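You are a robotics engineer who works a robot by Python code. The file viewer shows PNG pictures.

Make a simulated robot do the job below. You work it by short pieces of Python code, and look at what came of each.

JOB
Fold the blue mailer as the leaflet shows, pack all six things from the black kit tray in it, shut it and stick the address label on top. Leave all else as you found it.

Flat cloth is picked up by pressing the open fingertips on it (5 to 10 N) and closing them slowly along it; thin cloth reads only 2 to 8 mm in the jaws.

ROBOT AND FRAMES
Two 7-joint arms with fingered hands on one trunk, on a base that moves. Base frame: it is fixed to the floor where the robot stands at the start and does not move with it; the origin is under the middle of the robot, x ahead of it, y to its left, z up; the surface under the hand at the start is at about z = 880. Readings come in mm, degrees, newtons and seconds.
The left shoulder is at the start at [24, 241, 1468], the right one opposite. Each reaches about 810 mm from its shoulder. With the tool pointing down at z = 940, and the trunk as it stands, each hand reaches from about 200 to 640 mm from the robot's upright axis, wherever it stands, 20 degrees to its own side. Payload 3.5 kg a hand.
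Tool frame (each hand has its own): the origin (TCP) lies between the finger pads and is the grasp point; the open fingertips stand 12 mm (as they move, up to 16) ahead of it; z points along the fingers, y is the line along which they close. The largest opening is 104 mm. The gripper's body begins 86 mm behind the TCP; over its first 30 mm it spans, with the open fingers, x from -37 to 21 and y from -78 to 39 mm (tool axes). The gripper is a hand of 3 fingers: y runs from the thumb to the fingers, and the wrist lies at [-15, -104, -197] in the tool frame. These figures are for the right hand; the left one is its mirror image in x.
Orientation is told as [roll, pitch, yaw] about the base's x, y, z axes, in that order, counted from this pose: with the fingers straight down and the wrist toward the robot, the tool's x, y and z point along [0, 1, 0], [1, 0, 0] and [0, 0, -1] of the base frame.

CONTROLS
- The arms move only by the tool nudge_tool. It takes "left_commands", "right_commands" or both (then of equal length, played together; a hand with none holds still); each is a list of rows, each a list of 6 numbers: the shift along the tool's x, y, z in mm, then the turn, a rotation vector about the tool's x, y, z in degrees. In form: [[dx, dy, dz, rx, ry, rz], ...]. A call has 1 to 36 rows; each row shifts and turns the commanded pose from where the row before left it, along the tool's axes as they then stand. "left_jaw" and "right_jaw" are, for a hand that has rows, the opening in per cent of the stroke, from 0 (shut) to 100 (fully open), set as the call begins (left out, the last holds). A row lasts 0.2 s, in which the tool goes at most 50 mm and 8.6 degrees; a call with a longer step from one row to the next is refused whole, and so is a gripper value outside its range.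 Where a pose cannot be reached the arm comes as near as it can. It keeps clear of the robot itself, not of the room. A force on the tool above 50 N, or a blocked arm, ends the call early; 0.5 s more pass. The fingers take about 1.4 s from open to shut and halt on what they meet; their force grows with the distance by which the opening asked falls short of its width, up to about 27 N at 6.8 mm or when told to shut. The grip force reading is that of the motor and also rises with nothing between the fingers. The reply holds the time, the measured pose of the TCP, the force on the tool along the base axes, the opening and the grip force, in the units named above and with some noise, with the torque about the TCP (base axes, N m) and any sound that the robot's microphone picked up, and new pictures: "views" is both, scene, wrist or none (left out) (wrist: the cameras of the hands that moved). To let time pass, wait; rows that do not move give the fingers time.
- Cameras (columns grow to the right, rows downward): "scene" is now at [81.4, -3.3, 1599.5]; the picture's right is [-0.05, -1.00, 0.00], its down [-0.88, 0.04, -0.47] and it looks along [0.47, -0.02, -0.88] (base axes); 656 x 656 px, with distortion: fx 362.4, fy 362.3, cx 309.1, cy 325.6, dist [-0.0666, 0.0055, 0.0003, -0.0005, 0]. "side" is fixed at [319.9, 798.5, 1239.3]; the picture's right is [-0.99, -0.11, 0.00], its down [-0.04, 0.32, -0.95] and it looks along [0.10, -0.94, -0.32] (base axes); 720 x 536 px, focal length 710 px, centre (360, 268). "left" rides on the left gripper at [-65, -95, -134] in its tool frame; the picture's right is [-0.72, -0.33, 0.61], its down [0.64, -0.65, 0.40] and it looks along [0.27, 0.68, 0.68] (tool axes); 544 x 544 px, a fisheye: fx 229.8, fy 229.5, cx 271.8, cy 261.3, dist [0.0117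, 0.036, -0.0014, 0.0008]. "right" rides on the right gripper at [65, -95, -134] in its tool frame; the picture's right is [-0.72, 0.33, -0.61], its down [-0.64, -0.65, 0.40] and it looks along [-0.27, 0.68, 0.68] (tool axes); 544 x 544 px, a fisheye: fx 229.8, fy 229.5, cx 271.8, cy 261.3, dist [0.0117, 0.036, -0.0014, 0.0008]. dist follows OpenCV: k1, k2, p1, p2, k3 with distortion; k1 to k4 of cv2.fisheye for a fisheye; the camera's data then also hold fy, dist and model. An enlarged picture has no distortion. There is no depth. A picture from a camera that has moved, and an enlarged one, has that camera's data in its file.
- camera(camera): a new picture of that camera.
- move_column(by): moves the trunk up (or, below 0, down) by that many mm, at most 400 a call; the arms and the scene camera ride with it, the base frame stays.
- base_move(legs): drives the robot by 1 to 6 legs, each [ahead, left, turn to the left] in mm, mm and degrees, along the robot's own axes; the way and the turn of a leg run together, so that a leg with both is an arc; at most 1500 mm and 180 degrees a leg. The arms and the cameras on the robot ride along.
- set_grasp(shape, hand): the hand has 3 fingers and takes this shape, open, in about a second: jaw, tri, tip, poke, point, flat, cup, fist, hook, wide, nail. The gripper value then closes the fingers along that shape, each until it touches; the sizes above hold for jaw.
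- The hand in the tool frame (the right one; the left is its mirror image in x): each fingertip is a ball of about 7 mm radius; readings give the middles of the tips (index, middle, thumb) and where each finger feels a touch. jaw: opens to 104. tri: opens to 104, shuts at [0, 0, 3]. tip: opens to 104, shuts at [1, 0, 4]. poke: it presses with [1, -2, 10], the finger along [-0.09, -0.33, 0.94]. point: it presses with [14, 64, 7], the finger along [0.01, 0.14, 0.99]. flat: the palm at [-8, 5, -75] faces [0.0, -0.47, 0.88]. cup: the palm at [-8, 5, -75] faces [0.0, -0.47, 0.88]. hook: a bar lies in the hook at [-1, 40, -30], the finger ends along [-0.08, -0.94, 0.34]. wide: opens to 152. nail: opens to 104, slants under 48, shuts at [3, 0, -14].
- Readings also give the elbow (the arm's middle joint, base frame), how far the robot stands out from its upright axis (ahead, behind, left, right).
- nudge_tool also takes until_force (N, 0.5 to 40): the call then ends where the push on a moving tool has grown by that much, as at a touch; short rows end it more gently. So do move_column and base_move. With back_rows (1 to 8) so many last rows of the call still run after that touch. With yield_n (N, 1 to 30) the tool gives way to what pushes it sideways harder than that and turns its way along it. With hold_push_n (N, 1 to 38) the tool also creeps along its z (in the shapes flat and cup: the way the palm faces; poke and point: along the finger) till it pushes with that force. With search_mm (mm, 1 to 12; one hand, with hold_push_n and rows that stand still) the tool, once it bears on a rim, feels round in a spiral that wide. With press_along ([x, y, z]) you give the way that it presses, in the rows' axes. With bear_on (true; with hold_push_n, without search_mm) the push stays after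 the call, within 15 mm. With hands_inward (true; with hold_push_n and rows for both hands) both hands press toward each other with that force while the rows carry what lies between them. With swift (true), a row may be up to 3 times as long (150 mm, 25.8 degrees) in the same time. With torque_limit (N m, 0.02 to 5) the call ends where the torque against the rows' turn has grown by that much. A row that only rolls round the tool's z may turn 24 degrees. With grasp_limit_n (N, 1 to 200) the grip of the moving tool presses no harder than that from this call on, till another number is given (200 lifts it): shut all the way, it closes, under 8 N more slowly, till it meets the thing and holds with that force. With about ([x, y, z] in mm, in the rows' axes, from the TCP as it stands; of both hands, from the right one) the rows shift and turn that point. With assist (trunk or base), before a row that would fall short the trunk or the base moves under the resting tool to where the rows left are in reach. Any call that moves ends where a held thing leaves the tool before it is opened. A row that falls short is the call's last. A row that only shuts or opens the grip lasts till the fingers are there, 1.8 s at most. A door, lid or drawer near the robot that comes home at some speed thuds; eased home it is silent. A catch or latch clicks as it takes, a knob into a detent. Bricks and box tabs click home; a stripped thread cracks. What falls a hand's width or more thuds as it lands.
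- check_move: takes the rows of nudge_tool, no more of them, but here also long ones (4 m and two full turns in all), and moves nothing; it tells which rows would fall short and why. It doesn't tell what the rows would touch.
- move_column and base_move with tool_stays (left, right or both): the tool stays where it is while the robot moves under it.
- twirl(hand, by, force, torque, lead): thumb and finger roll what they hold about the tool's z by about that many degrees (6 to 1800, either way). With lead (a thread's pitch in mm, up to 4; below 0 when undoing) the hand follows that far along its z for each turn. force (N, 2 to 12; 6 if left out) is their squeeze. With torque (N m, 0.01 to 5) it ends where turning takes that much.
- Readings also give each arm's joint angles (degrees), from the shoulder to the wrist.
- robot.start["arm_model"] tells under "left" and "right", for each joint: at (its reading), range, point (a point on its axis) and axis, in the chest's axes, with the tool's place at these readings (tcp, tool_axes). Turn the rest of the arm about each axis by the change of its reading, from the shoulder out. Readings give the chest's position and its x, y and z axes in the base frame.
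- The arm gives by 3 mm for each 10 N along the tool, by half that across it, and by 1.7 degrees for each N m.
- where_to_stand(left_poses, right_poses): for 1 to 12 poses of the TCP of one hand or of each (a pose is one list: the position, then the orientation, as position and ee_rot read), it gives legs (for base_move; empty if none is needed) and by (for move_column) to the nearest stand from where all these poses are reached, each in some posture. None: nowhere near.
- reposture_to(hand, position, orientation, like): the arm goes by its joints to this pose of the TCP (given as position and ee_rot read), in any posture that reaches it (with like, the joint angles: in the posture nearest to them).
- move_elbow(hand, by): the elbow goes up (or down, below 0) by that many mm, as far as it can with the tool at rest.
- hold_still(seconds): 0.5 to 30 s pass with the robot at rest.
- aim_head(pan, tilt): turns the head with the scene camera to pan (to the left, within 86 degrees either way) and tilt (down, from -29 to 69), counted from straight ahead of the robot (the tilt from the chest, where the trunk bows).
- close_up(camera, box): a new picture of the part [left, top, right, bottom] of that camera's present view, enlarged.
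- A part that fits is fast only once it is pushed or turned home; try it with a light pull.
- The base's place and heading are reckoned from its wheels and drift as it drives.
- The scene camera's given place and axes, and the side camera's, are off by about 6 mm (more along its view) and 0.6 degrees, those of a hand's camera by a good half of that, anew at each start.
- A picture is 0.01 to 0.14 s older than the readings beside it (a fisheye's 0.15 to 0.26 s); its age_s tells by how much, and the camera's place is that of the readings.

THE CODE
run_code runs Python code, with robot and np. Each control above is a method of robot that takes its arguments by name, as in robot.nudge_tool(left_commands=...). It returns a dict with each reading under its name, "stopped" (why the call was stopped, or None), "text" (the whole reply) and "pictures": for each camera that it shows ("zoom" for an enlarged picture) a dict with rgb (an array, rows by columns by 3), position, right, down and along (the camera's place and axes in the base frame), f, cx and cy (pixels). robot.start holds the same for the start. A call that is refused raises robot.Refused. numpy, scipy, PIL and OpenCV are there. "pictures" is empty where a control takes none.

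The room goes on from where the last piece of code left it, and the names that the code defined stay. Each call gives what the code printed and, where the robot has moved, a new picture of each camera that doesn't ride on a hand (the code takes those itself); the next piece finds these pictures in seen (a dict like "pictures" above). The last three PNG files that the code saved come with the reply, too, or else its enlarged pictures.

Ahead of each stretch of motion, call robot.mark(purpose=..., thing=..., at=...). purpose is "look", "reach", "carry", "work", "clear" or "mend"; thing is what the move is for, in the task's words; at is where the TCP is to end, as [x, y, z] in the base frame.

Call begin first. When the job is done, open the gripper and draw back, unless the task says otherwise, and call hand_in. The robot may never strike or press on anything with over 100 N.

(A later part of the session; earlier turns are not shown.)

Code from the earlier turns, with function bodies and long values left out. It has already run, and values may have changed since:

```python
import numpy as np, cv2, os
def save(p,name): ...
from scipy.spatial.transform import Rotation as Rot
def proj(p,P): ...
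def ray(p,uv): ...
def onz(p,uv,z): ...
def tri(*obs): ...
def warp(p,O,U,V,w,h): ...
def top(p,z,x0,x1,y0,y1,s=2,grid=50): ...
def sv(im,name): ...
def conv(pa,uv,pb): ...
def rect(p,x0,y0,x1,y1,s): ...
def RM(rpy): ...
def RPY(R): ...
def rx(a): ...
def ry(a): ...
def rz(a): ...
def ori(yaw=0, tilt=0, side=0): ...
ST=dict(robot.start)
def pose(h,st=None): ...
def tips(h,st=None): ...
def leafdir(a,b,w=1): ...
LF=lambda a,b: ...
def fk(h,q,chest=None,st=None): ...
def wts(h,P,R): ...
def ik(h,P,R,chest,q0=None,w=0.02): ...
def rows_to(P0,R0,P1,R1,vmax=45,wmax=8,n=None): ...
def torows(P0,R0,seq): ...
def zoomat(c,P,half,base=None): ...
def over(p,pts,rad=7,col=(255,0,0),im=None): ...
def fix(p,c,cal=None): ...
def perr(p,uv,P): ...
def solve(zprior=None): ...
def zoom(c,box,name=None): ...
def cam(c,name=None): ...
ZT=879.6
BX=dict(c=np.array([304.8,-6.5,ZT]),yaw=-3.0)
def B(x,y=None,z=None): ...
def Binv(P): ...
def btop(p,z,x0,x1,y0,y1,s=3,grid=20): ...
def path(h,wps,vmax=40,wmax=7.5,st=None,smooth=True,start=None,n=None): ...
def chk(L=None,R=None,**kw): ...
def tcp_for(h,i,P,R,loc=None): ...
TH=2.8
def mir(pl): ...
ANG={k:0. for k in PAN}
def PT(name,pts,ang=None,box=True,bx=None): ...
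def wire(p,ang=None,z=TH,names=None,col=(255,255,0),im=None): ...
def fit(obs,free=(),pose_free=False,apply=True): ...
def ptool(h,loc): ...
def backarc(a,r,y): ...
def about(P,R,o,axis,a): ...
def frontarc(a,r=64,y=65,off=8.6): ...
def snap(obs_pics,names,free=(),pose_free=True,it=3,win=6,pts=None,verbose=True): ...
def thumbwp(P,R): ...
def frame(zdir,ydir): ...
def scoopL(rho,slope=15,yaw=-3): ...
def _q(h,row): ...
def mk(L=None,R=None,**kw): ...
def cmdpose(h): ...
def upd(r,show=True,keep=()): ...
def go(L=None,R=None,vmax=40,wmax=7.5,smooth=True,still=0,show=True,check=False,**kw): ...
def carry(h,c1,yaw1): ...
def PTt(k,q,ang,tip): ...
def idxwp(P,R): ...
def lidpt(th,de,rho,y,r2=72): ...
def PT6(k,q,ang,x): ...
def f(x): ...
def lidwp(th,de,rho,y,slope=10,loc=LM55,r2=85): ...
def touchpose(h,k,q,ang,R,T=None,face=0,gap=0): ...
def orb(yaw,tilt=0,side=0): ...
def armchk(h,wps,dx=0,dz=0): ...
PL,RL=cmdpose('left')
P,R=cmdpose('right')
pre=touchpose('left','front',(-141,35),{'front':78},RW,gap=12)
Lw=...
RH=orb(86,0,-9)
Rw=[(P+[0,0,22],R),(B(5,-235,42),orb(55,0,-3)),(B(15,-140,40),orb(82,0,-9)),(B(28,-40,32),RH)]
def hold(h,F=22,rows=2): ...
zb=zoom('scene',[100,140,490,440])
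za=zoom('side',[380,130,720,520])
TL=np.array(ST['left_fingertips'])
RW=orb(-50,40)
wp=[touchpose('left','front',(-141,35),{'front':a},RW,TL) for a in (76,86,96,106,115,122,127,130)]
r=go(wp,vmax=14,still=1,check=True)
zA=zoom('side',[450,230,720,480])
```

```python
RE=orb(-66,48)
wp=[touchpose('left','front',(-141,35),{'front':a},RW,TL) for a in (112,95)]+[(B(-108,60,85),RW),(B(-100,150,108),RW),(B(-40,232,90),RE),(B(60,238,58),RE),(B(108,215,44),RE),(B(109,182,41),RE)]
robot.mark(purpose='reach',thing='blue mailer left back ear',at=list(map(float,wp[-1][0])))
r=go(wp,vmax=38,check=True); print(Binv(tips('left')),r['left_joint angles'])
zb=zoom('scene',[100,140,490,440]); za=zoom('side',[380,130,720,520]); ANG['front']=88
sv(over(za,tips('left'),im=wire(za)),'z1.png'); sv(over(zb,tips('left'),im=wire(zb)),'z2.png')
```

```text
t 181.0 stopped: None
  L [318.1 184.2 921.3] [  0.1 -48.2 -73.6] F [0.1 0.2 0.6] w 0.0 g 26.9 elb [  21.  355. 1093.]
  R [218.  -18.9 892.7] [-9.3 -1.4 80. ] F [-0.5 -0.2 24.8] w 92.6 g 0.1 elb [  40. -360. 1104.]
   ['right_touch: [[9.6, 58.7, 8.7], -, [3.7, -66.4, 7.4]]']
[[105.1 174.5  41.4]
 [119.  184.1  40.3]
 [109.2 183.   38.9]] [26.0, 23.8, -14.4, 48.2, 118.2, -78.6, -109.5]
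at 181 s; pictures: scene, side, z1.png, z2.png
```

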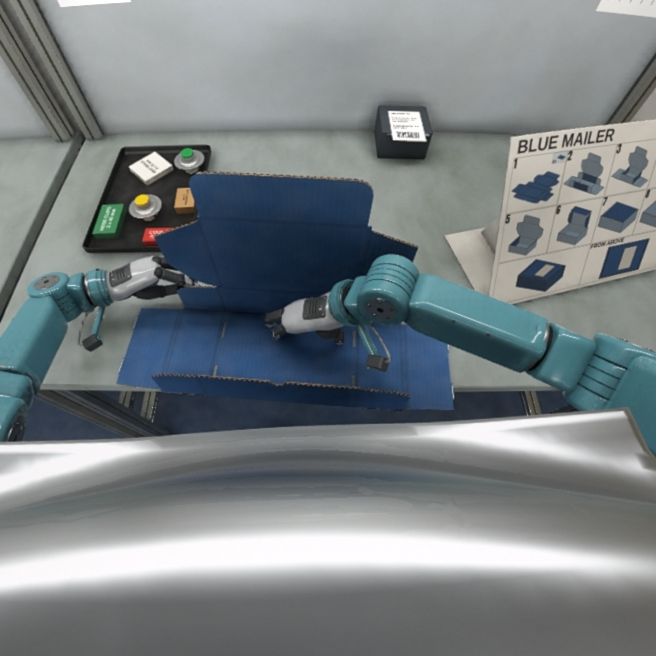

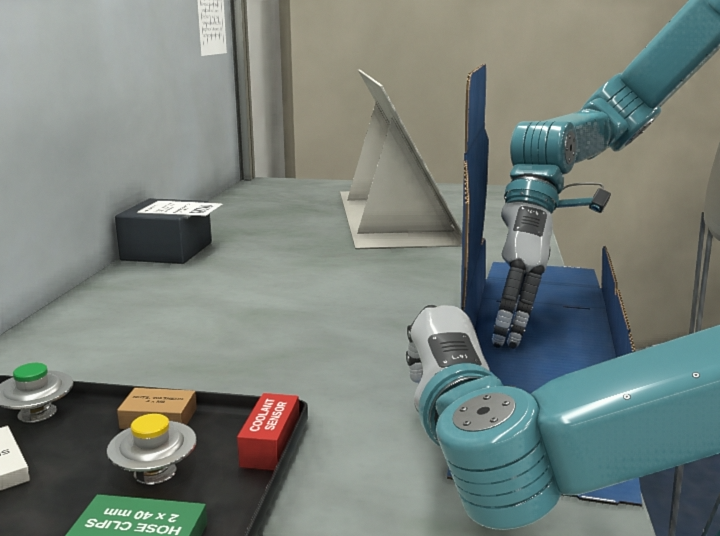

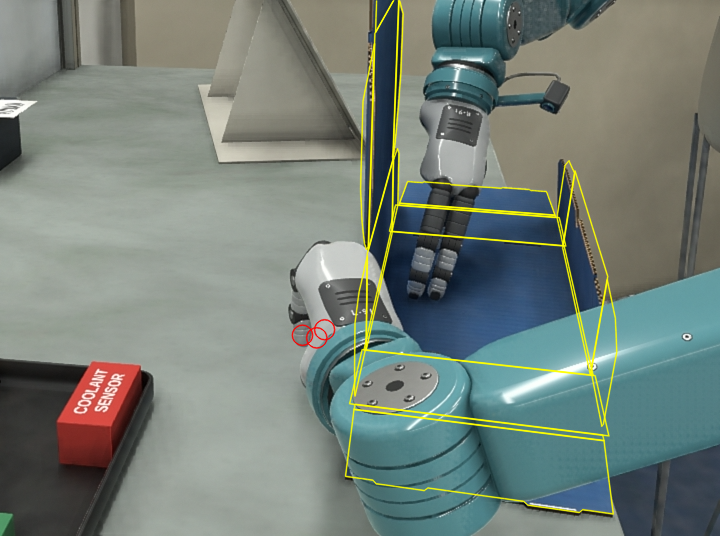

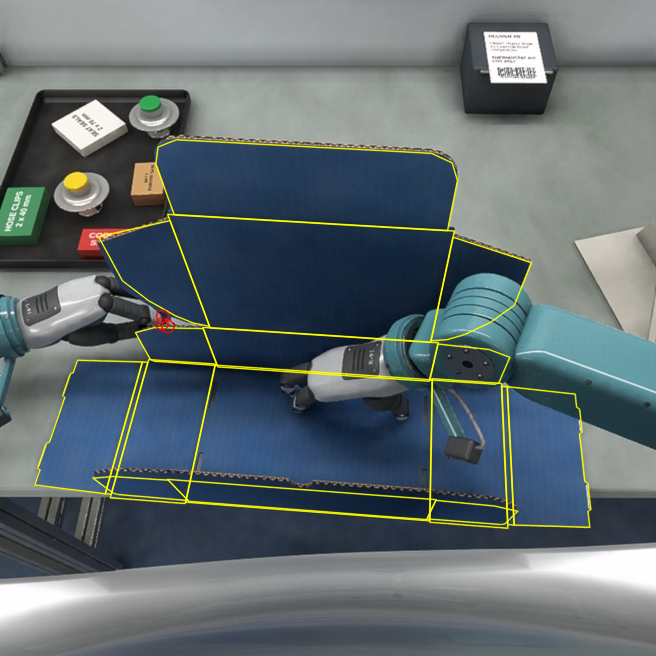

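```python
fit([(zb,(503,500),'efR',(-140,-199,TH/2)),(zb,(430,494),'front',(-158.3,-122,TH/2)),(zb,(178,474),'front',(-158.3,122,TH/2))],free=['front'])
wp=[touchpose('left','ebL',(118,r_),{'ebL':a},RE,TL) for a,r_ in ((0,180),(15,180),(30,179),(45,178),(60,177),(75,176),(90,175),(105,174),(118,174),(128,174),(135,174))]
print(Binv(np.array([w[0] for w in wp])).round())
robot.mark(purpose='work',thing='fold in the blue mailer left back ear',at=list(map(float,wp[-1][0])))
r=go(wp,vmax=15,still=1,check=True); print(Binv(tips('left')))
zb=zoom('scene',[130,260,330,400]); sv(over(zb,tips('left'),im=wire(zb,{'ebL':135})),'z2.png')
```

```text
{'front': 94.7} [187.   18.4 879.6] -7.48 res [13.   5.8  8.5]
[[ 94. 181.  39.]
 [ 80. 183.  40.]
 [ 66. 181.  40.]
 [ 52. 174.  41.]
 [ 41. 165.  41.]
 [ 32. 152.  41.]
 [ 27. 137.  41.]
 [ 26. 122.  41.]
 [ 29. 108.  41.]
 [ 32.  99.  41.]
 [ 35.  94.  41.]]
t 184.6 stopped: None
  L [233.5 108.4 919.9] [  0.  -48.  -73.4] F [-0.1  1.8  1. ] w 0.0 g 27.1 elb [ -75.  358. 1062.]
  R [217.8 -18.8 892.8] [-9.3 -1.4 80.1] F [-1.1  0.3 24.8] w 92.7 g 0.0 elb [  40. -360. 1104.]
   ['left_touch: [-, [14.5, 19.3, 0.1], -]', 'right_touch: [[9.9, 58.8, 9.2], -, [3.7, -65.8, 6.8]]']
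[[31.1 88.4 40. ]
 [45.  98.  38.9]
 [35.2 96.9 37.6]]
at 185 s; pictures: scene, side, z2.png
```

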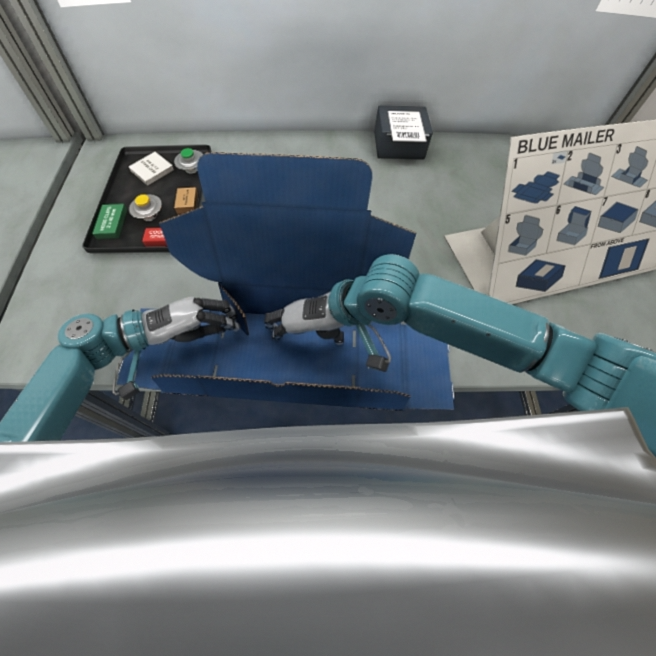

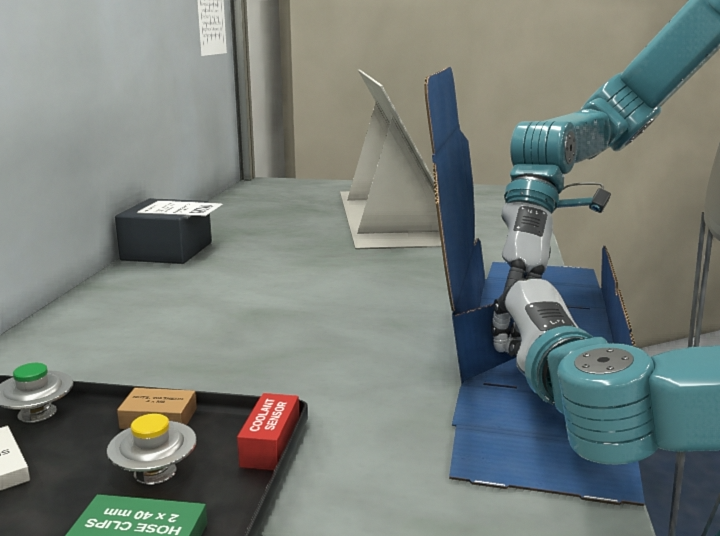

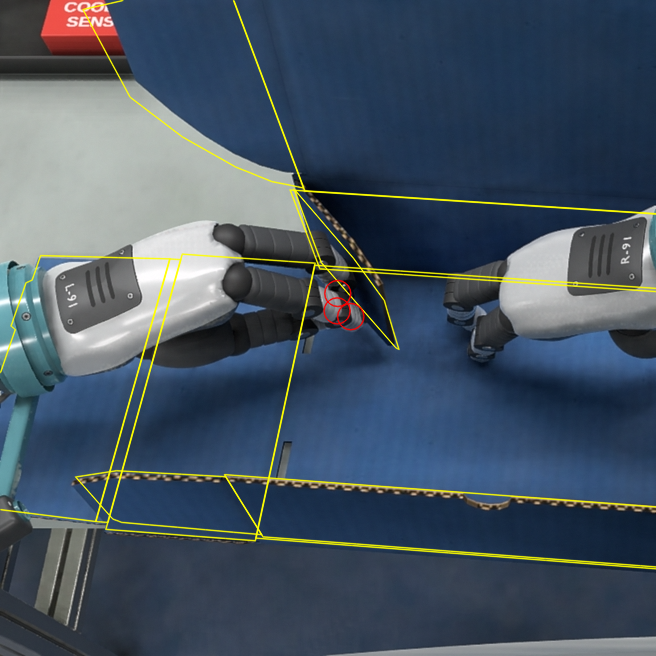

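```python
wp=[touchpose('left','ebL',(118,174),{'ebL':a},RE,TL) for a in (115,95)]+[(B(10,170,43),RE),(B(-25,226,46),RE),(B(-90,230,44),RE),(B(-112,205,40),RE),(B(-108,183,38),RE)]
robot.mark(purpose='reach',thing='blue mailer left front ear',at=list(map(float,wp[-1][0])))
r=go(wp,vmax=32,check=True); print(Binv(tips('left')))
zb=zoom('scene',[100,140,490,440]); za=zoom('side',[380,30,720,520]); ANG['ebL']=93
sv(wire(za),'z1.png'); sv(over(zb,tips('left'),im=wire(zb)),'z2.png')
```

```text
t 187.6 stopped: None
  L [103.3 215.8 914.9] [  0.2 -48.1 -73.6] F [-0.2  0.1  0.1] w 0.0 g 27.1 elb [-186.  418. 1102.]
  R [217.7 -19.  892.7] [-9.3 -1.4 80.2] F [-1.3 -0.8 24.6] w 91.1 g 0.1 elb [  40. -360. 1104.]
   ['right_touch: [[9.0, 58.9, 8.7], -, [3.8, -66.3, 7.0]]']
[[-112.   177.9   35. ]
 [ -98.1  187.5   33.9]
 [-107.4  184.6   34.3]]
at 188 s; pictures: scene, side, z1.png, z2.png
```

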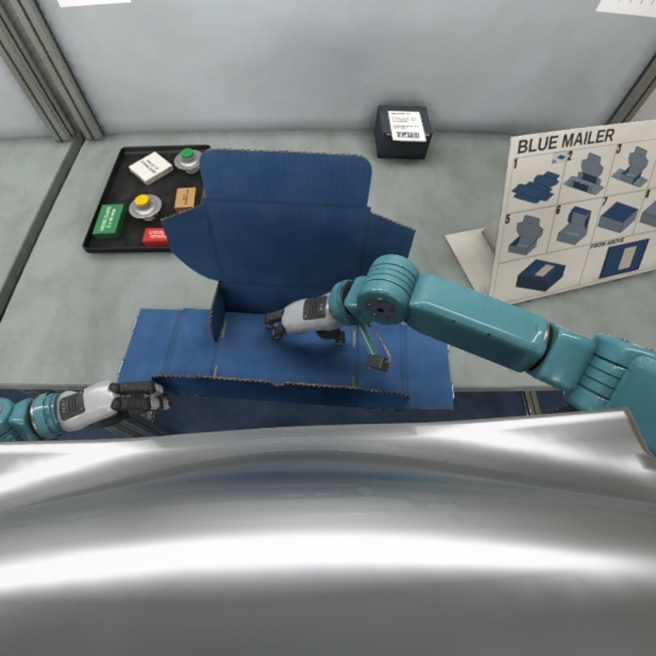

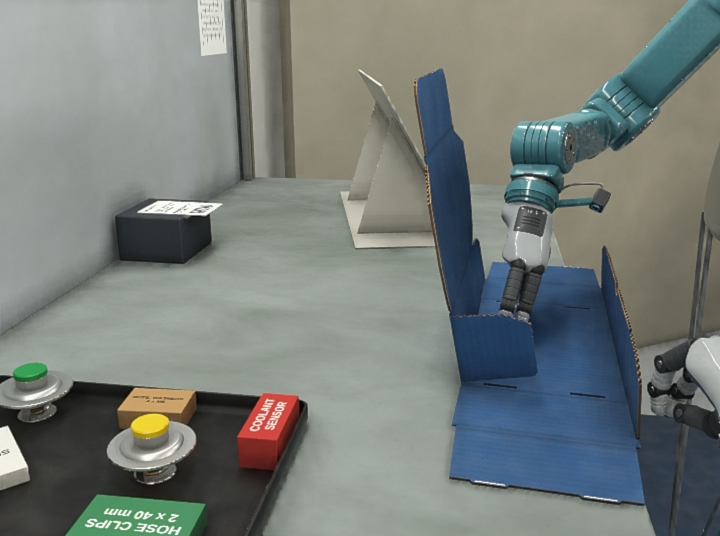

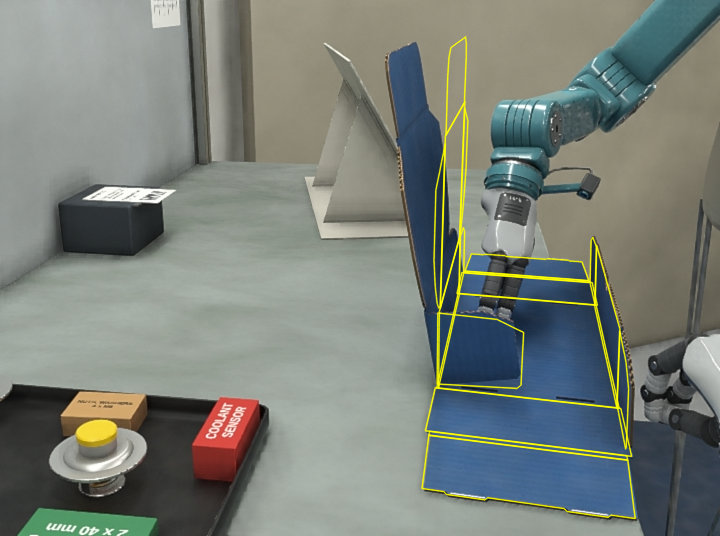

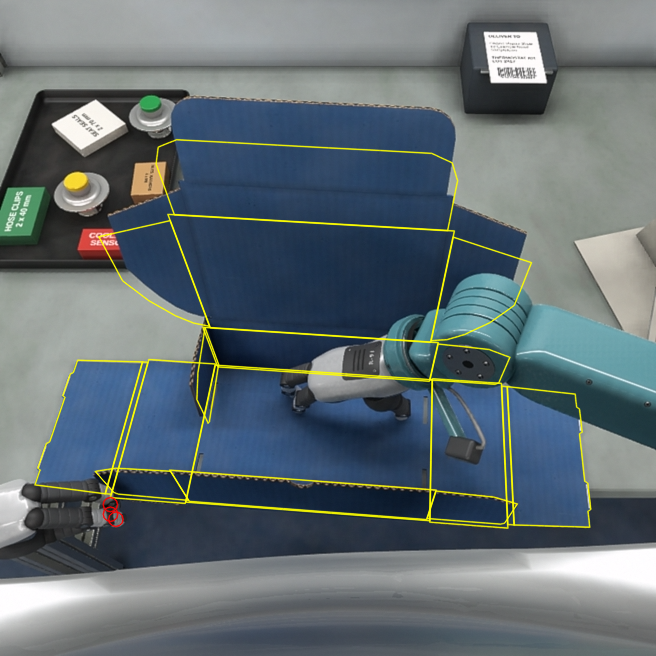

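```python
zb=zoom('scene',[100,140,490,440]); za=zoom('side',[380,30,720,520]); ANG.update(back=80,lid=-1,ebL=83)
snap([za,zb],['inL','inR','outL','outR','wingR','wingL','tuck'],free=['back','lid'],it=4,win=8)
sv(wire(za),'z1.png'); zc=zoom('scene',[140,250,300,400]); sv(wire(zc),'z2.png'); zl=cam('left'); sv(wire(zl),'z3.png')
```

```text
snap 128 {'back': 81.8, 'lid': -3.7} [186.6  18.9 879.6] -7.16 med res 0.3
at 193 s; pictures: z1.png, z2.png, z3.png
```

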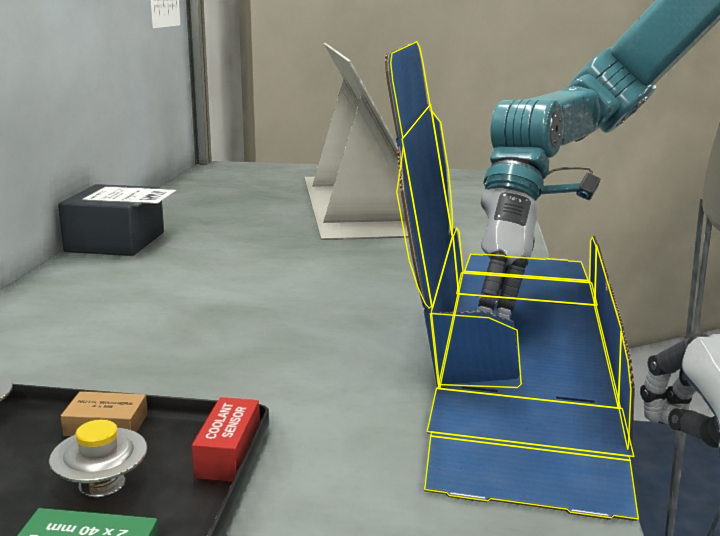

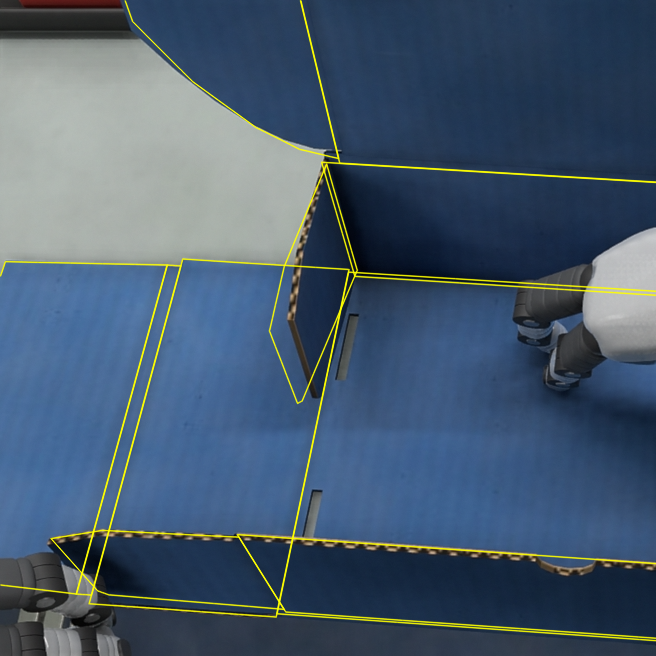

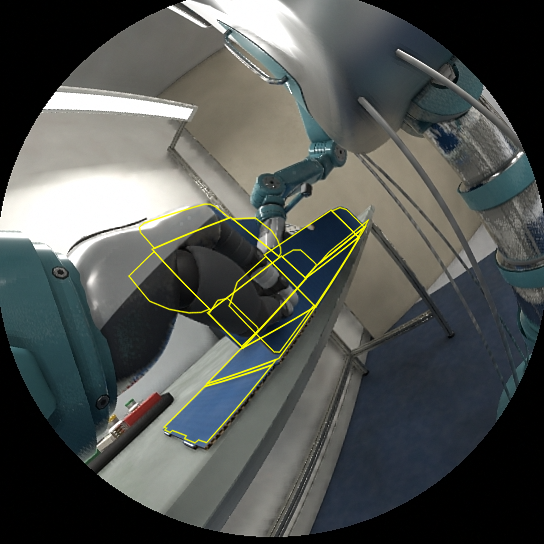

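```python
ANG['ebL']=90
wp=[touchpose('left','efL',(-111,r_),{'efL':a,'front':f_},RE,TL) for a,r_,f_ in ((0,181,95),(15,181,96),(30,180,95),(45,179,93),(60,178,92),(75,177,91),(90,176,91),(105,175,90),(118,175,89),(129,175,88),(137,175,88))]
print(Binv(np.array([w[0] for w in wp])).round())
robot.mark(purpose='work',thing='fold in the blue mailer left front ear',at=list(map(float,wp[-1][0])))
r=go(wp,vmax=15,still=1,check=True); print(Binv(tips('left')))
zb=zoom('scene',[130,290,300,420]); sv(over(zb,tips('left'),im=wire(zb,{'efL':137,'front':88})),'z2.png')
```

```text
[[-98. 182.  34.]
 [-80. 184.  32.]
 [-64. 180.  31.]
 [-50. 171.  31.]
 [-40. 160.  31.]
 [-34. 149.  32.]
 [-30. 137.  32.]
 [-29. 124.  33.]
 [-30. 113.  34.]
 [-33. 103.  34.]
 [-37.  96.  34.]]
t 196.0 stopped: None
  L [159.6 120.7 914.2] [  0.2 -48.1 -73.5] F [-6.1  6.8  1.9] w 0.0 g 27.0 elb [-143.  378. 1070.]
  R [221.  -21.  893.8] [-9.6 -2.4 79.5] F [ 3.8 -8.  25.2] w 87.4 g 0.0 elb [  34. -364. 1102.]
   ['left_touch: [-, [17.4, 16.2, -3.4], -]', 'right_touch: [[11.6, 48.9, 11.8], -, [7.5, -61.3, 8.1]]']
[[-43.5  91.6  33.6]
 [-29.6 102.2  31.1]
 [-38.7  98.8  32. ]]
at 196 s; pictures: scene, side, z2.png
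```

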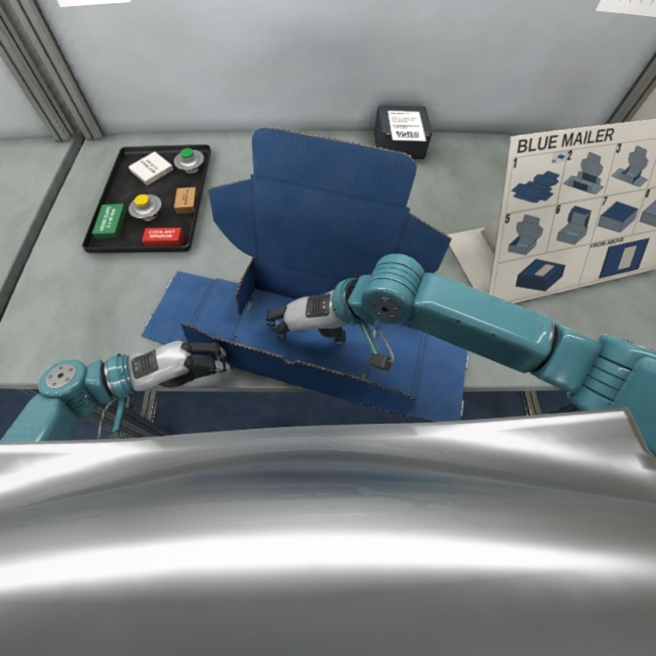

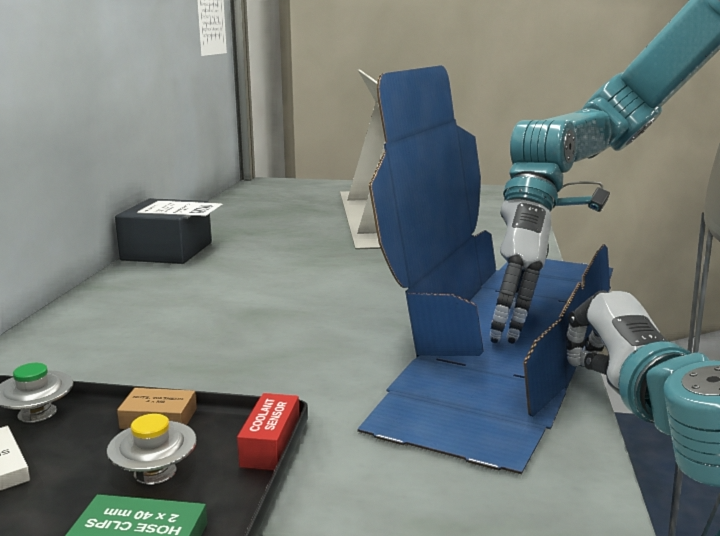

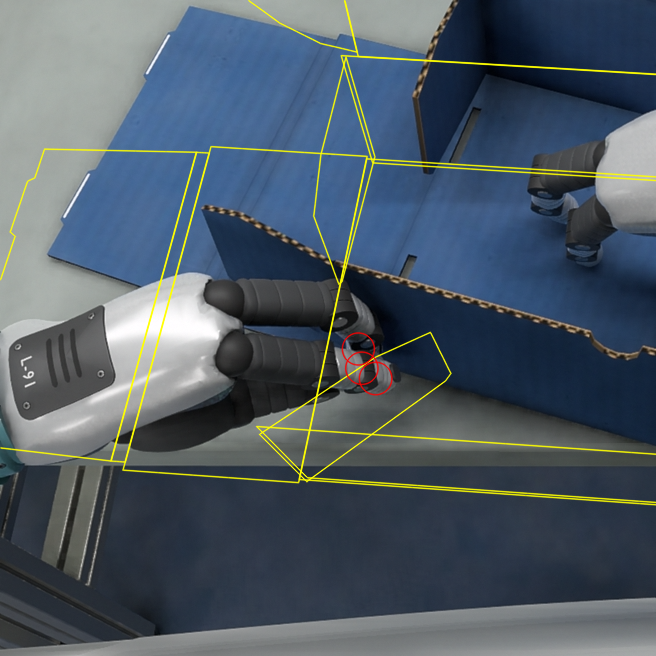

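```python
P,R=cmdpose('left')
robot.mark(purpose='mend',thing='back off the jammed blue mailer left front ear',at=list(map(float,P+[-22,18,8])))
r=go([(P+[-22,18,8],R)],vmax=14,still=1)
zb=zoom('scene',[110,110,490,440],'z2.png'); za=zoom('side',[340,40,680,500],'z1.png')
```

```text
t 197.8 stopped: None
  L [139.9 135.7 922.3] [  0.3 -48.  -73.6] F [-0.1 -0.5 -0.1] w 0.0 g 26.9 elb [-161.  391. 1077.]
  R [219.2 -21.2 892.8] [-9.4 -1.7 80.1] F [ 0.1 -6.1 23.2] w 89.1 g 0.1 elb [  38. -362. 1104.]
   ['right_touch: [[10.3, 53.7, 10.6], -, [5.4, -61.1, 7.7]]']
at 198 s; pictures: scene, side, z2.png, z1.png
```

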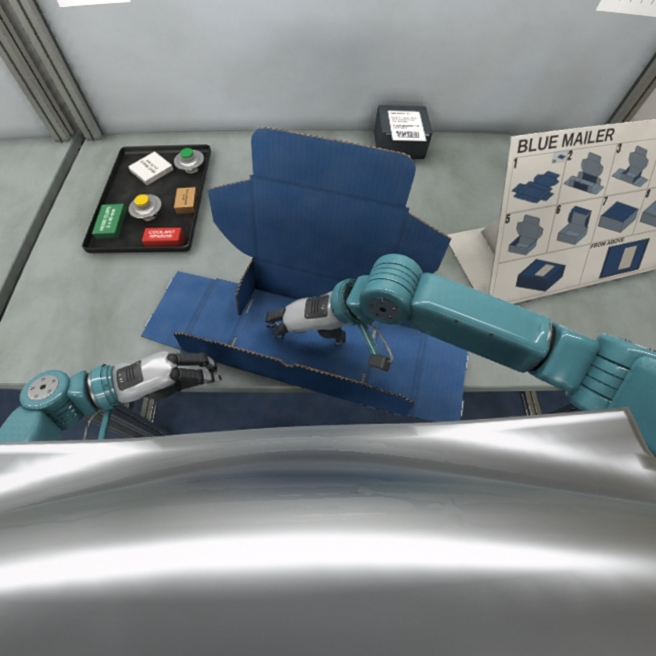

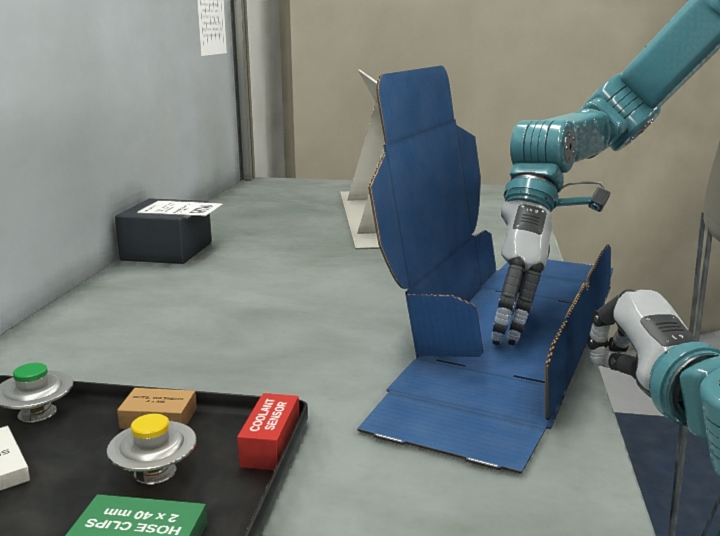

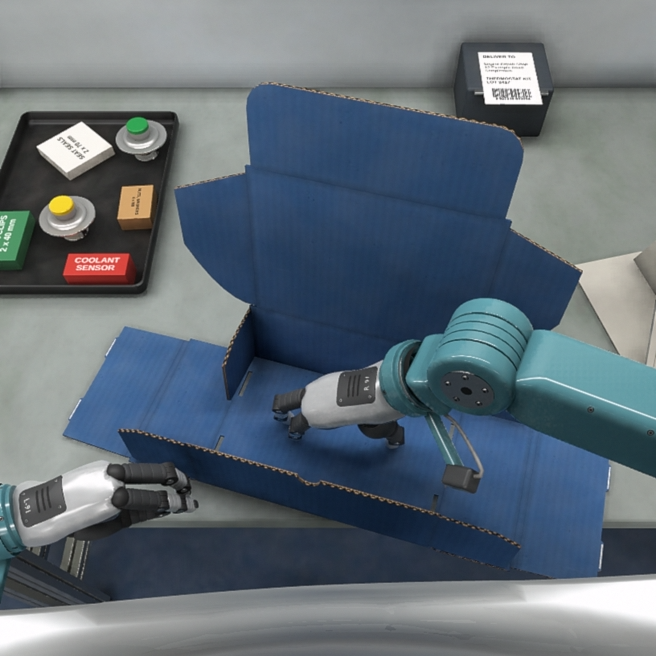

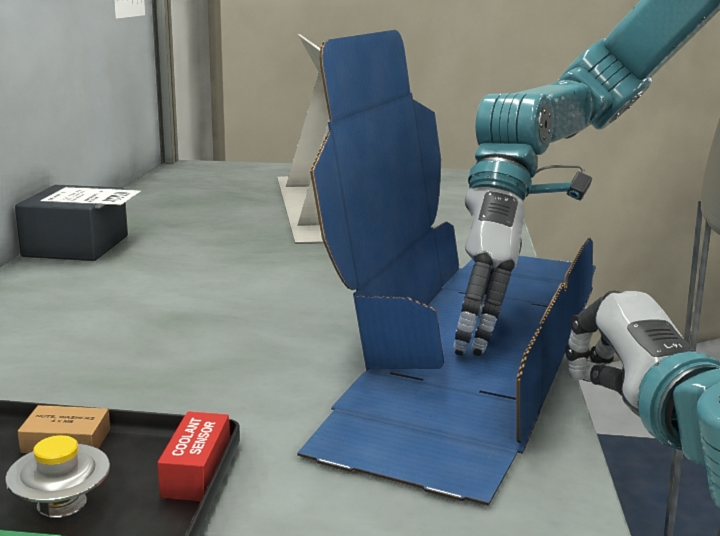

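```python
BX.update(c=np.array([215,0,ZT]),yaw=-20)
fit([(zb,(126,326),'inL',(75.4,285.3,TH)),(zb,(64,434),'inL',(-75.4,285.3,TH)),(za,(298,453),'inL',(75.4,285.3,TH)),(za,(489,502),'inL',(-75.4,285.3,TH)),(zb,(245,384),'floor',(43,118.5,TH)),(za,(406,376),'floor',(43,118.5,TH))],pose_free=True)
snap([za,zb],['inL','inR','outL','outR','wingR','wingL','tuck'],free=['back','lid'],it=4)
fit([(zb,(120,431),'efL',(-140,199,TH/2)),(za,(519,377),'efL',(-140,199,TH/2)),(za,(519,441),'efL',(-88,199,TH/2)),(zb,(520,547),'efR',(-140,-199,TH/2)),(zb,(311,478),'front',(-158.3,0,TH/2)),(zb,(223,365),'ebL',(141.2,199,TH/2)),(za,(436,309),'ebL',(141.2,199,TH/2))],free=['front','efL','ebL'])
sv(wire(za),'z1.png'); sv(wire(zb),'z2.png'); print(Binv(tips('right')),Binv(tips('left')))
```

```text
{} [212.4 -13.6 879.6] -19.86 res [0.8 0.9 1.1 1.8 1.6 0.6]
snap 166 {'back': 84.0, 'lid': -6.6} [213.7 -13.5 879.6] -19.52 med res 0.47
{'front': 94.9, 'efL': 1.9, 'ebL': 90.2} [213.7 -13.5 879.6] -19.52 res [1.2 3.6 0.5 1.2 1.7 9.8 9.4]
[[ -5.4  40.9   9.1]
 [  9.3  54.9  12.9]
 [ 16.  -59.1  11. ]] [[-122.1  109.2   41.7]
 [-110.2  121.9   41.3]
 [-118.9  117.3   40.1]]
at 198 s; pictures: z1.png, z2.png
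```

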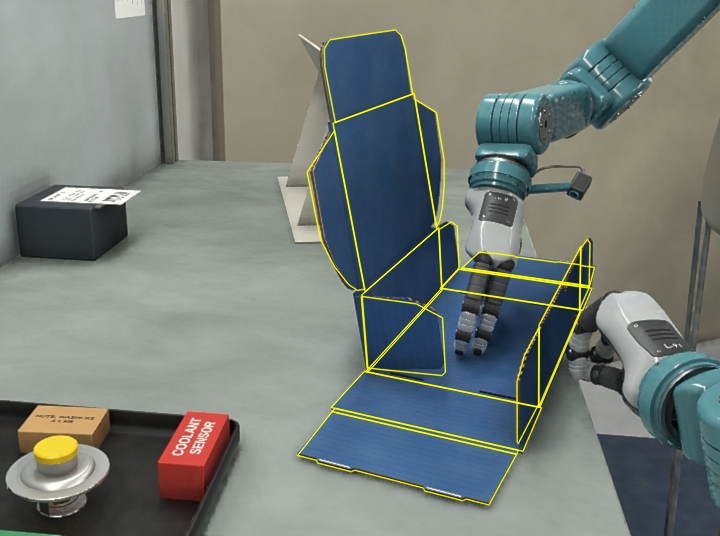

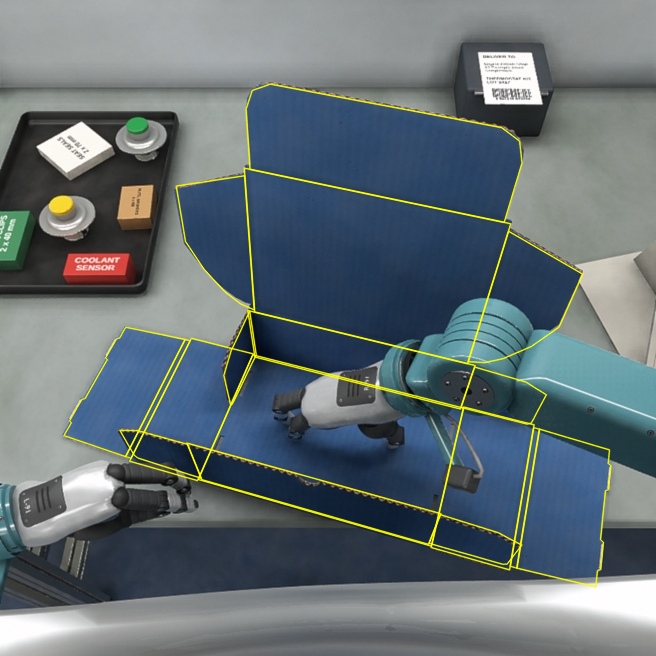

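```python
def RE_(y,t=42): return orb(y,t)
wp0=[(B(-118,160,28),RE_(-56)),(B(-108,188,16),RE_(-58))]
robot.mark(purpose='reach',thing='blue mailer left front ear',at=list(map(float,wp0[-1][0])))
r=go(wp0,vmax=30,check=True,show=False)
spec=((0,188,13,95,-58),(12,188,13,95,-59),(24,187,18,93,-60),(38,185,25,92,-62),(54,182,29,91,-64),(72,179,30,91,-66),(90,177,30,91,-68),(106,176,28,90,-70),(120,176,26,89,-72),(130,176,25,89,-73),(137,176,25,89,-73))
wp=[touchpose('left','efL',(-80-h_,r_),{'efL':a,'front':f_},RE_(y_),TL) for a,r_,h_,f_,y_ in spec]
print(Binv(np.array([w[0] for w in wp])).round().tolist())
robot.mark(purpose='work',thing='fold in the blue mailer left front ear',at=list(map(float,wp[4][0])))
r=go(wp[:5],vmax=8,until_force=4.5,check=True); print(Binv(tips('left')))
zb=zoom('scene',[130,280,300,420]); sv(over(zb,tips('left'),im=wire(zb,{'efL':54,'front':91})),'z2.png')
```

```text
[[-99.0, 188.0, 16.0], [-84.0, 190.0, 15.0], [-69.0, 187.0, 19.0], [-54.0, 179.0, 26.0], [-41.0, 166.0, 30.0], [-33.0, 152.0, 31.0], [-28.0, 137.0, 31.0], [-28.0, 123.0, 30.0], [-29.0, 110.0, 29.0], [-32.0, 101.0, 28.0], [-35.0, 95.0, 28.0]]
t 202.3 stopped: stopped in row 7 (left hand): the force on the tool changed by as much as was asked; the commanded pose now lies on the row's line, as far along as the tool got
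  L [204.6 190.7 895.2] [  0.  -42.  -79.2] F [-0.8 -0.1 -0.1] w 0.0 g 25.6 elb [ -78.  398. 1080.]
  R [219.1 -20.8 892.6] [-9.4 -1.6 80.1] F [ 0.8 -4.8 24.4] w 88.4 g 0.0 elb [  37. -364. 1105.]
   ['left_touch: [-, [19.3, 19.1, -2.7], -]', 'right_touch: [[8.7, 53.4, 11.2], -, [5.6, -61.1, 8.1]]']
[[-82.  185.7  13.4]
 [-64.9 194.7  14.5]
 [-74.8 189.2  17.9]]
at 203 s; pictures: scene, side, z2.png
```

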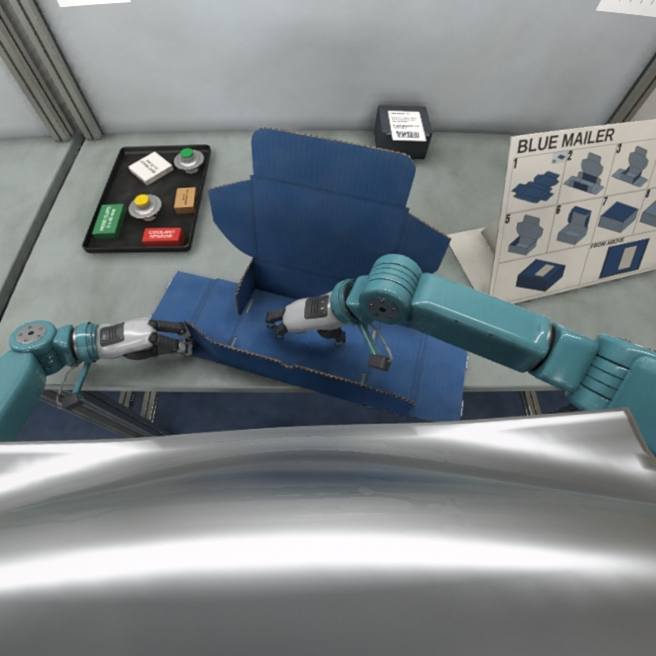

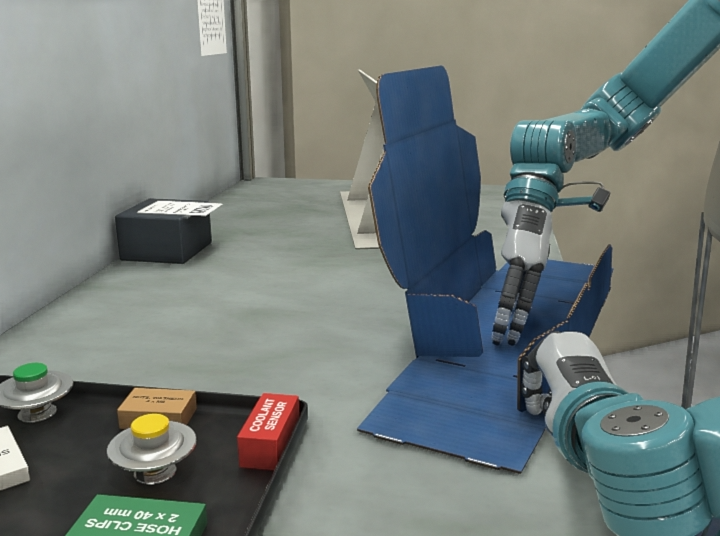

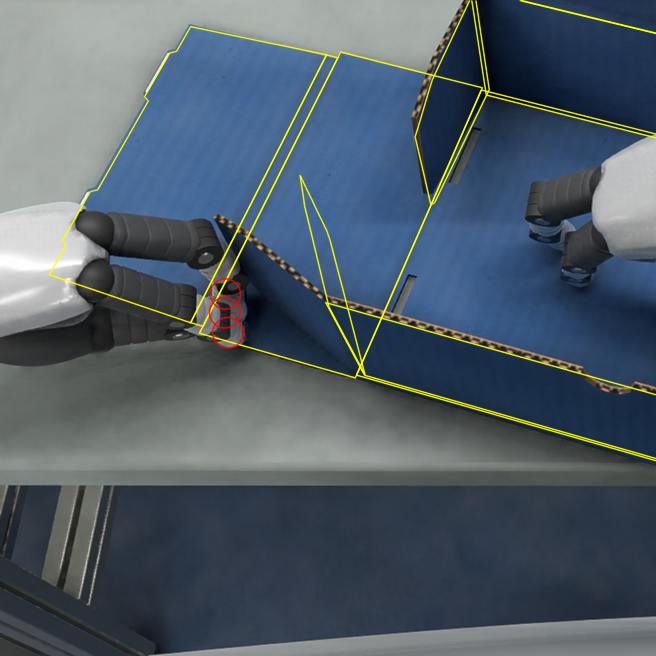

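```python
r=go(wp[2:6],vmax=8,until_force=5.5,check=True); print(Binv(tips('left')))
zb=zoom('scene',[130,280,300,420]); sv(over(zb,tips('left'),im=wire(zb,{'efL':72,'front':91})),'z2.png')
```

```text
t 207.9 stopped: None
  L [232.9 140.4 910.4] [  0.4 -42.  -85.8] F [-0.1  1.2 -0.4] w 0.0 g 26.7 elb [ -28.  375. 1078.]
  R [218.6 -20.2 894.1] [-9.4 -1.7 80.1] F [ 0.2 -5.4 23.4] w 88.6 g 0.1 elb [  37. -364. 1105.]
   ['left_touch: [-, [13.3, 20.8, -0.8], -]', 'right_touch: [[9.5, 54.0, 11.0], -, [5.7, -61.0, 7.6]]']
[[-38.9 148.3  28.5]
 [-20.9 155.4  29.8]
 [-31.3 151.   33.2]]
at 208 s; pictures: scene, side, z2.png
```

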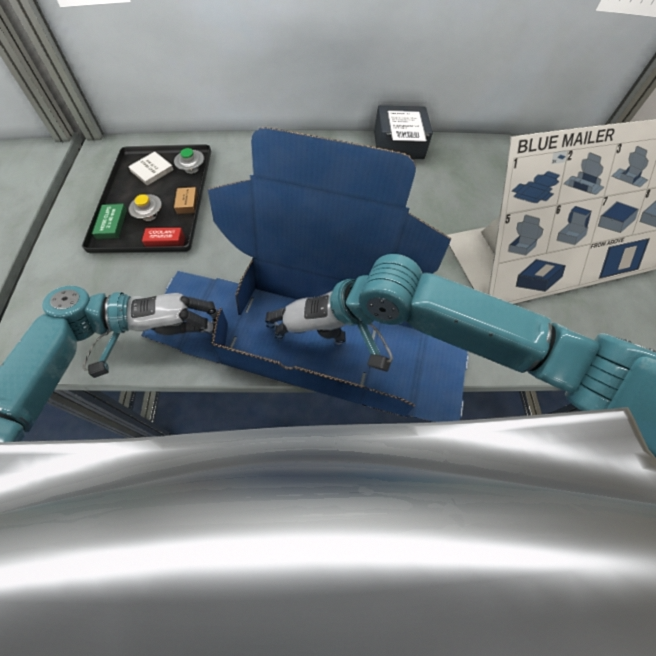

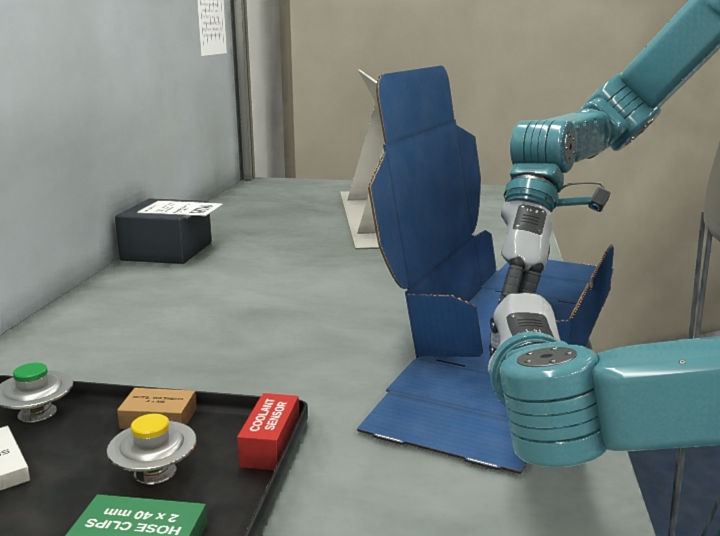

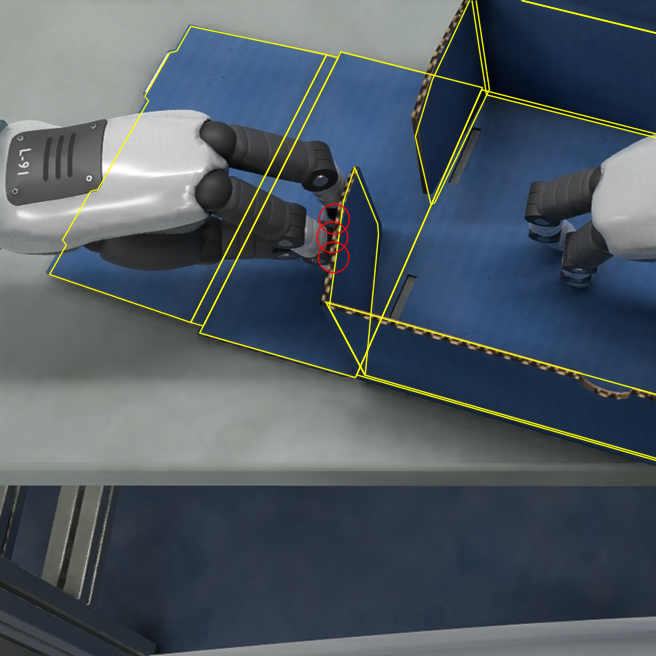

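```python
robot.mark(purpose='work',thing='fold in the blue mailer left front ear',at=list(map(float,wp[-1][0])))
r=go(wp[6:],vmax=12,check=True); print(Binv(tips('left')))
zA=zoom('scene',[170,290,320,400]); sv(over(zA,tips('left'),im=wire(zA,{'efL':137,'front':88})),'z1.png')
wq=[wp[8],wp[7],wp[6],(B(-28,152,45),RE_(-68)),(B(-24,160,105),RE_(-68,30))]
robot.mark(purpose='clear',thing='blue mailer left front ear',at=list(map(float,wq[-1][0])))
r=go(wq,vmax=28,check=True)
zb=zoom('scene',[130,250,330,420]); ANG.update(efL=90,front=88); sv(wire(zb),'z2.png')
```

```text
t 210.2 stopped: None
  L [212.2  88.9 907.6] [  0.2 -41.9 -92.3] F [0.1 0.2 0.3] w 0.0 g 27.0 elb [ -24.  353. 1072.]
  R [219.6 -20.2 891.6] [-9.6 -0.3 79.8] F [-0.3 -0.5 22.9] w 91.8 g 0.1 elb [  40. -357. 1103.]
   ['left_touch: [[-12.0, 7.8, -10.0], -, -]', 'right_touch: [-, [-6.3, 61.9, 10.8], [5.1, -61.9, 8.2]]']
[[-40.8  94.3  24.7]
 [-22.8  98.5  27. ]
 [-33.7  95.3  30.3]]
t 212.4 stopped: None
  L [244.  145.  984.4] [ -0.2 -29.9 -87.4] F [ 0.7 -0.3  0.6] w 0.0 g 27.3 elb [ -17.  414. 1108.]
  R [220.  -20.5 892. ] [-9.8 -1.  79.9] F [ 0.  -1.8 24. ] w 89.6 g 0.0 elb [  37. -361. 1104.]
   ['right_touch: [-, [-7.2, 62.2, 12.0], [4.9, -61.8, 8.3]]']
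at 213 s; pictures: scene, side, z1.png, z2.png
```

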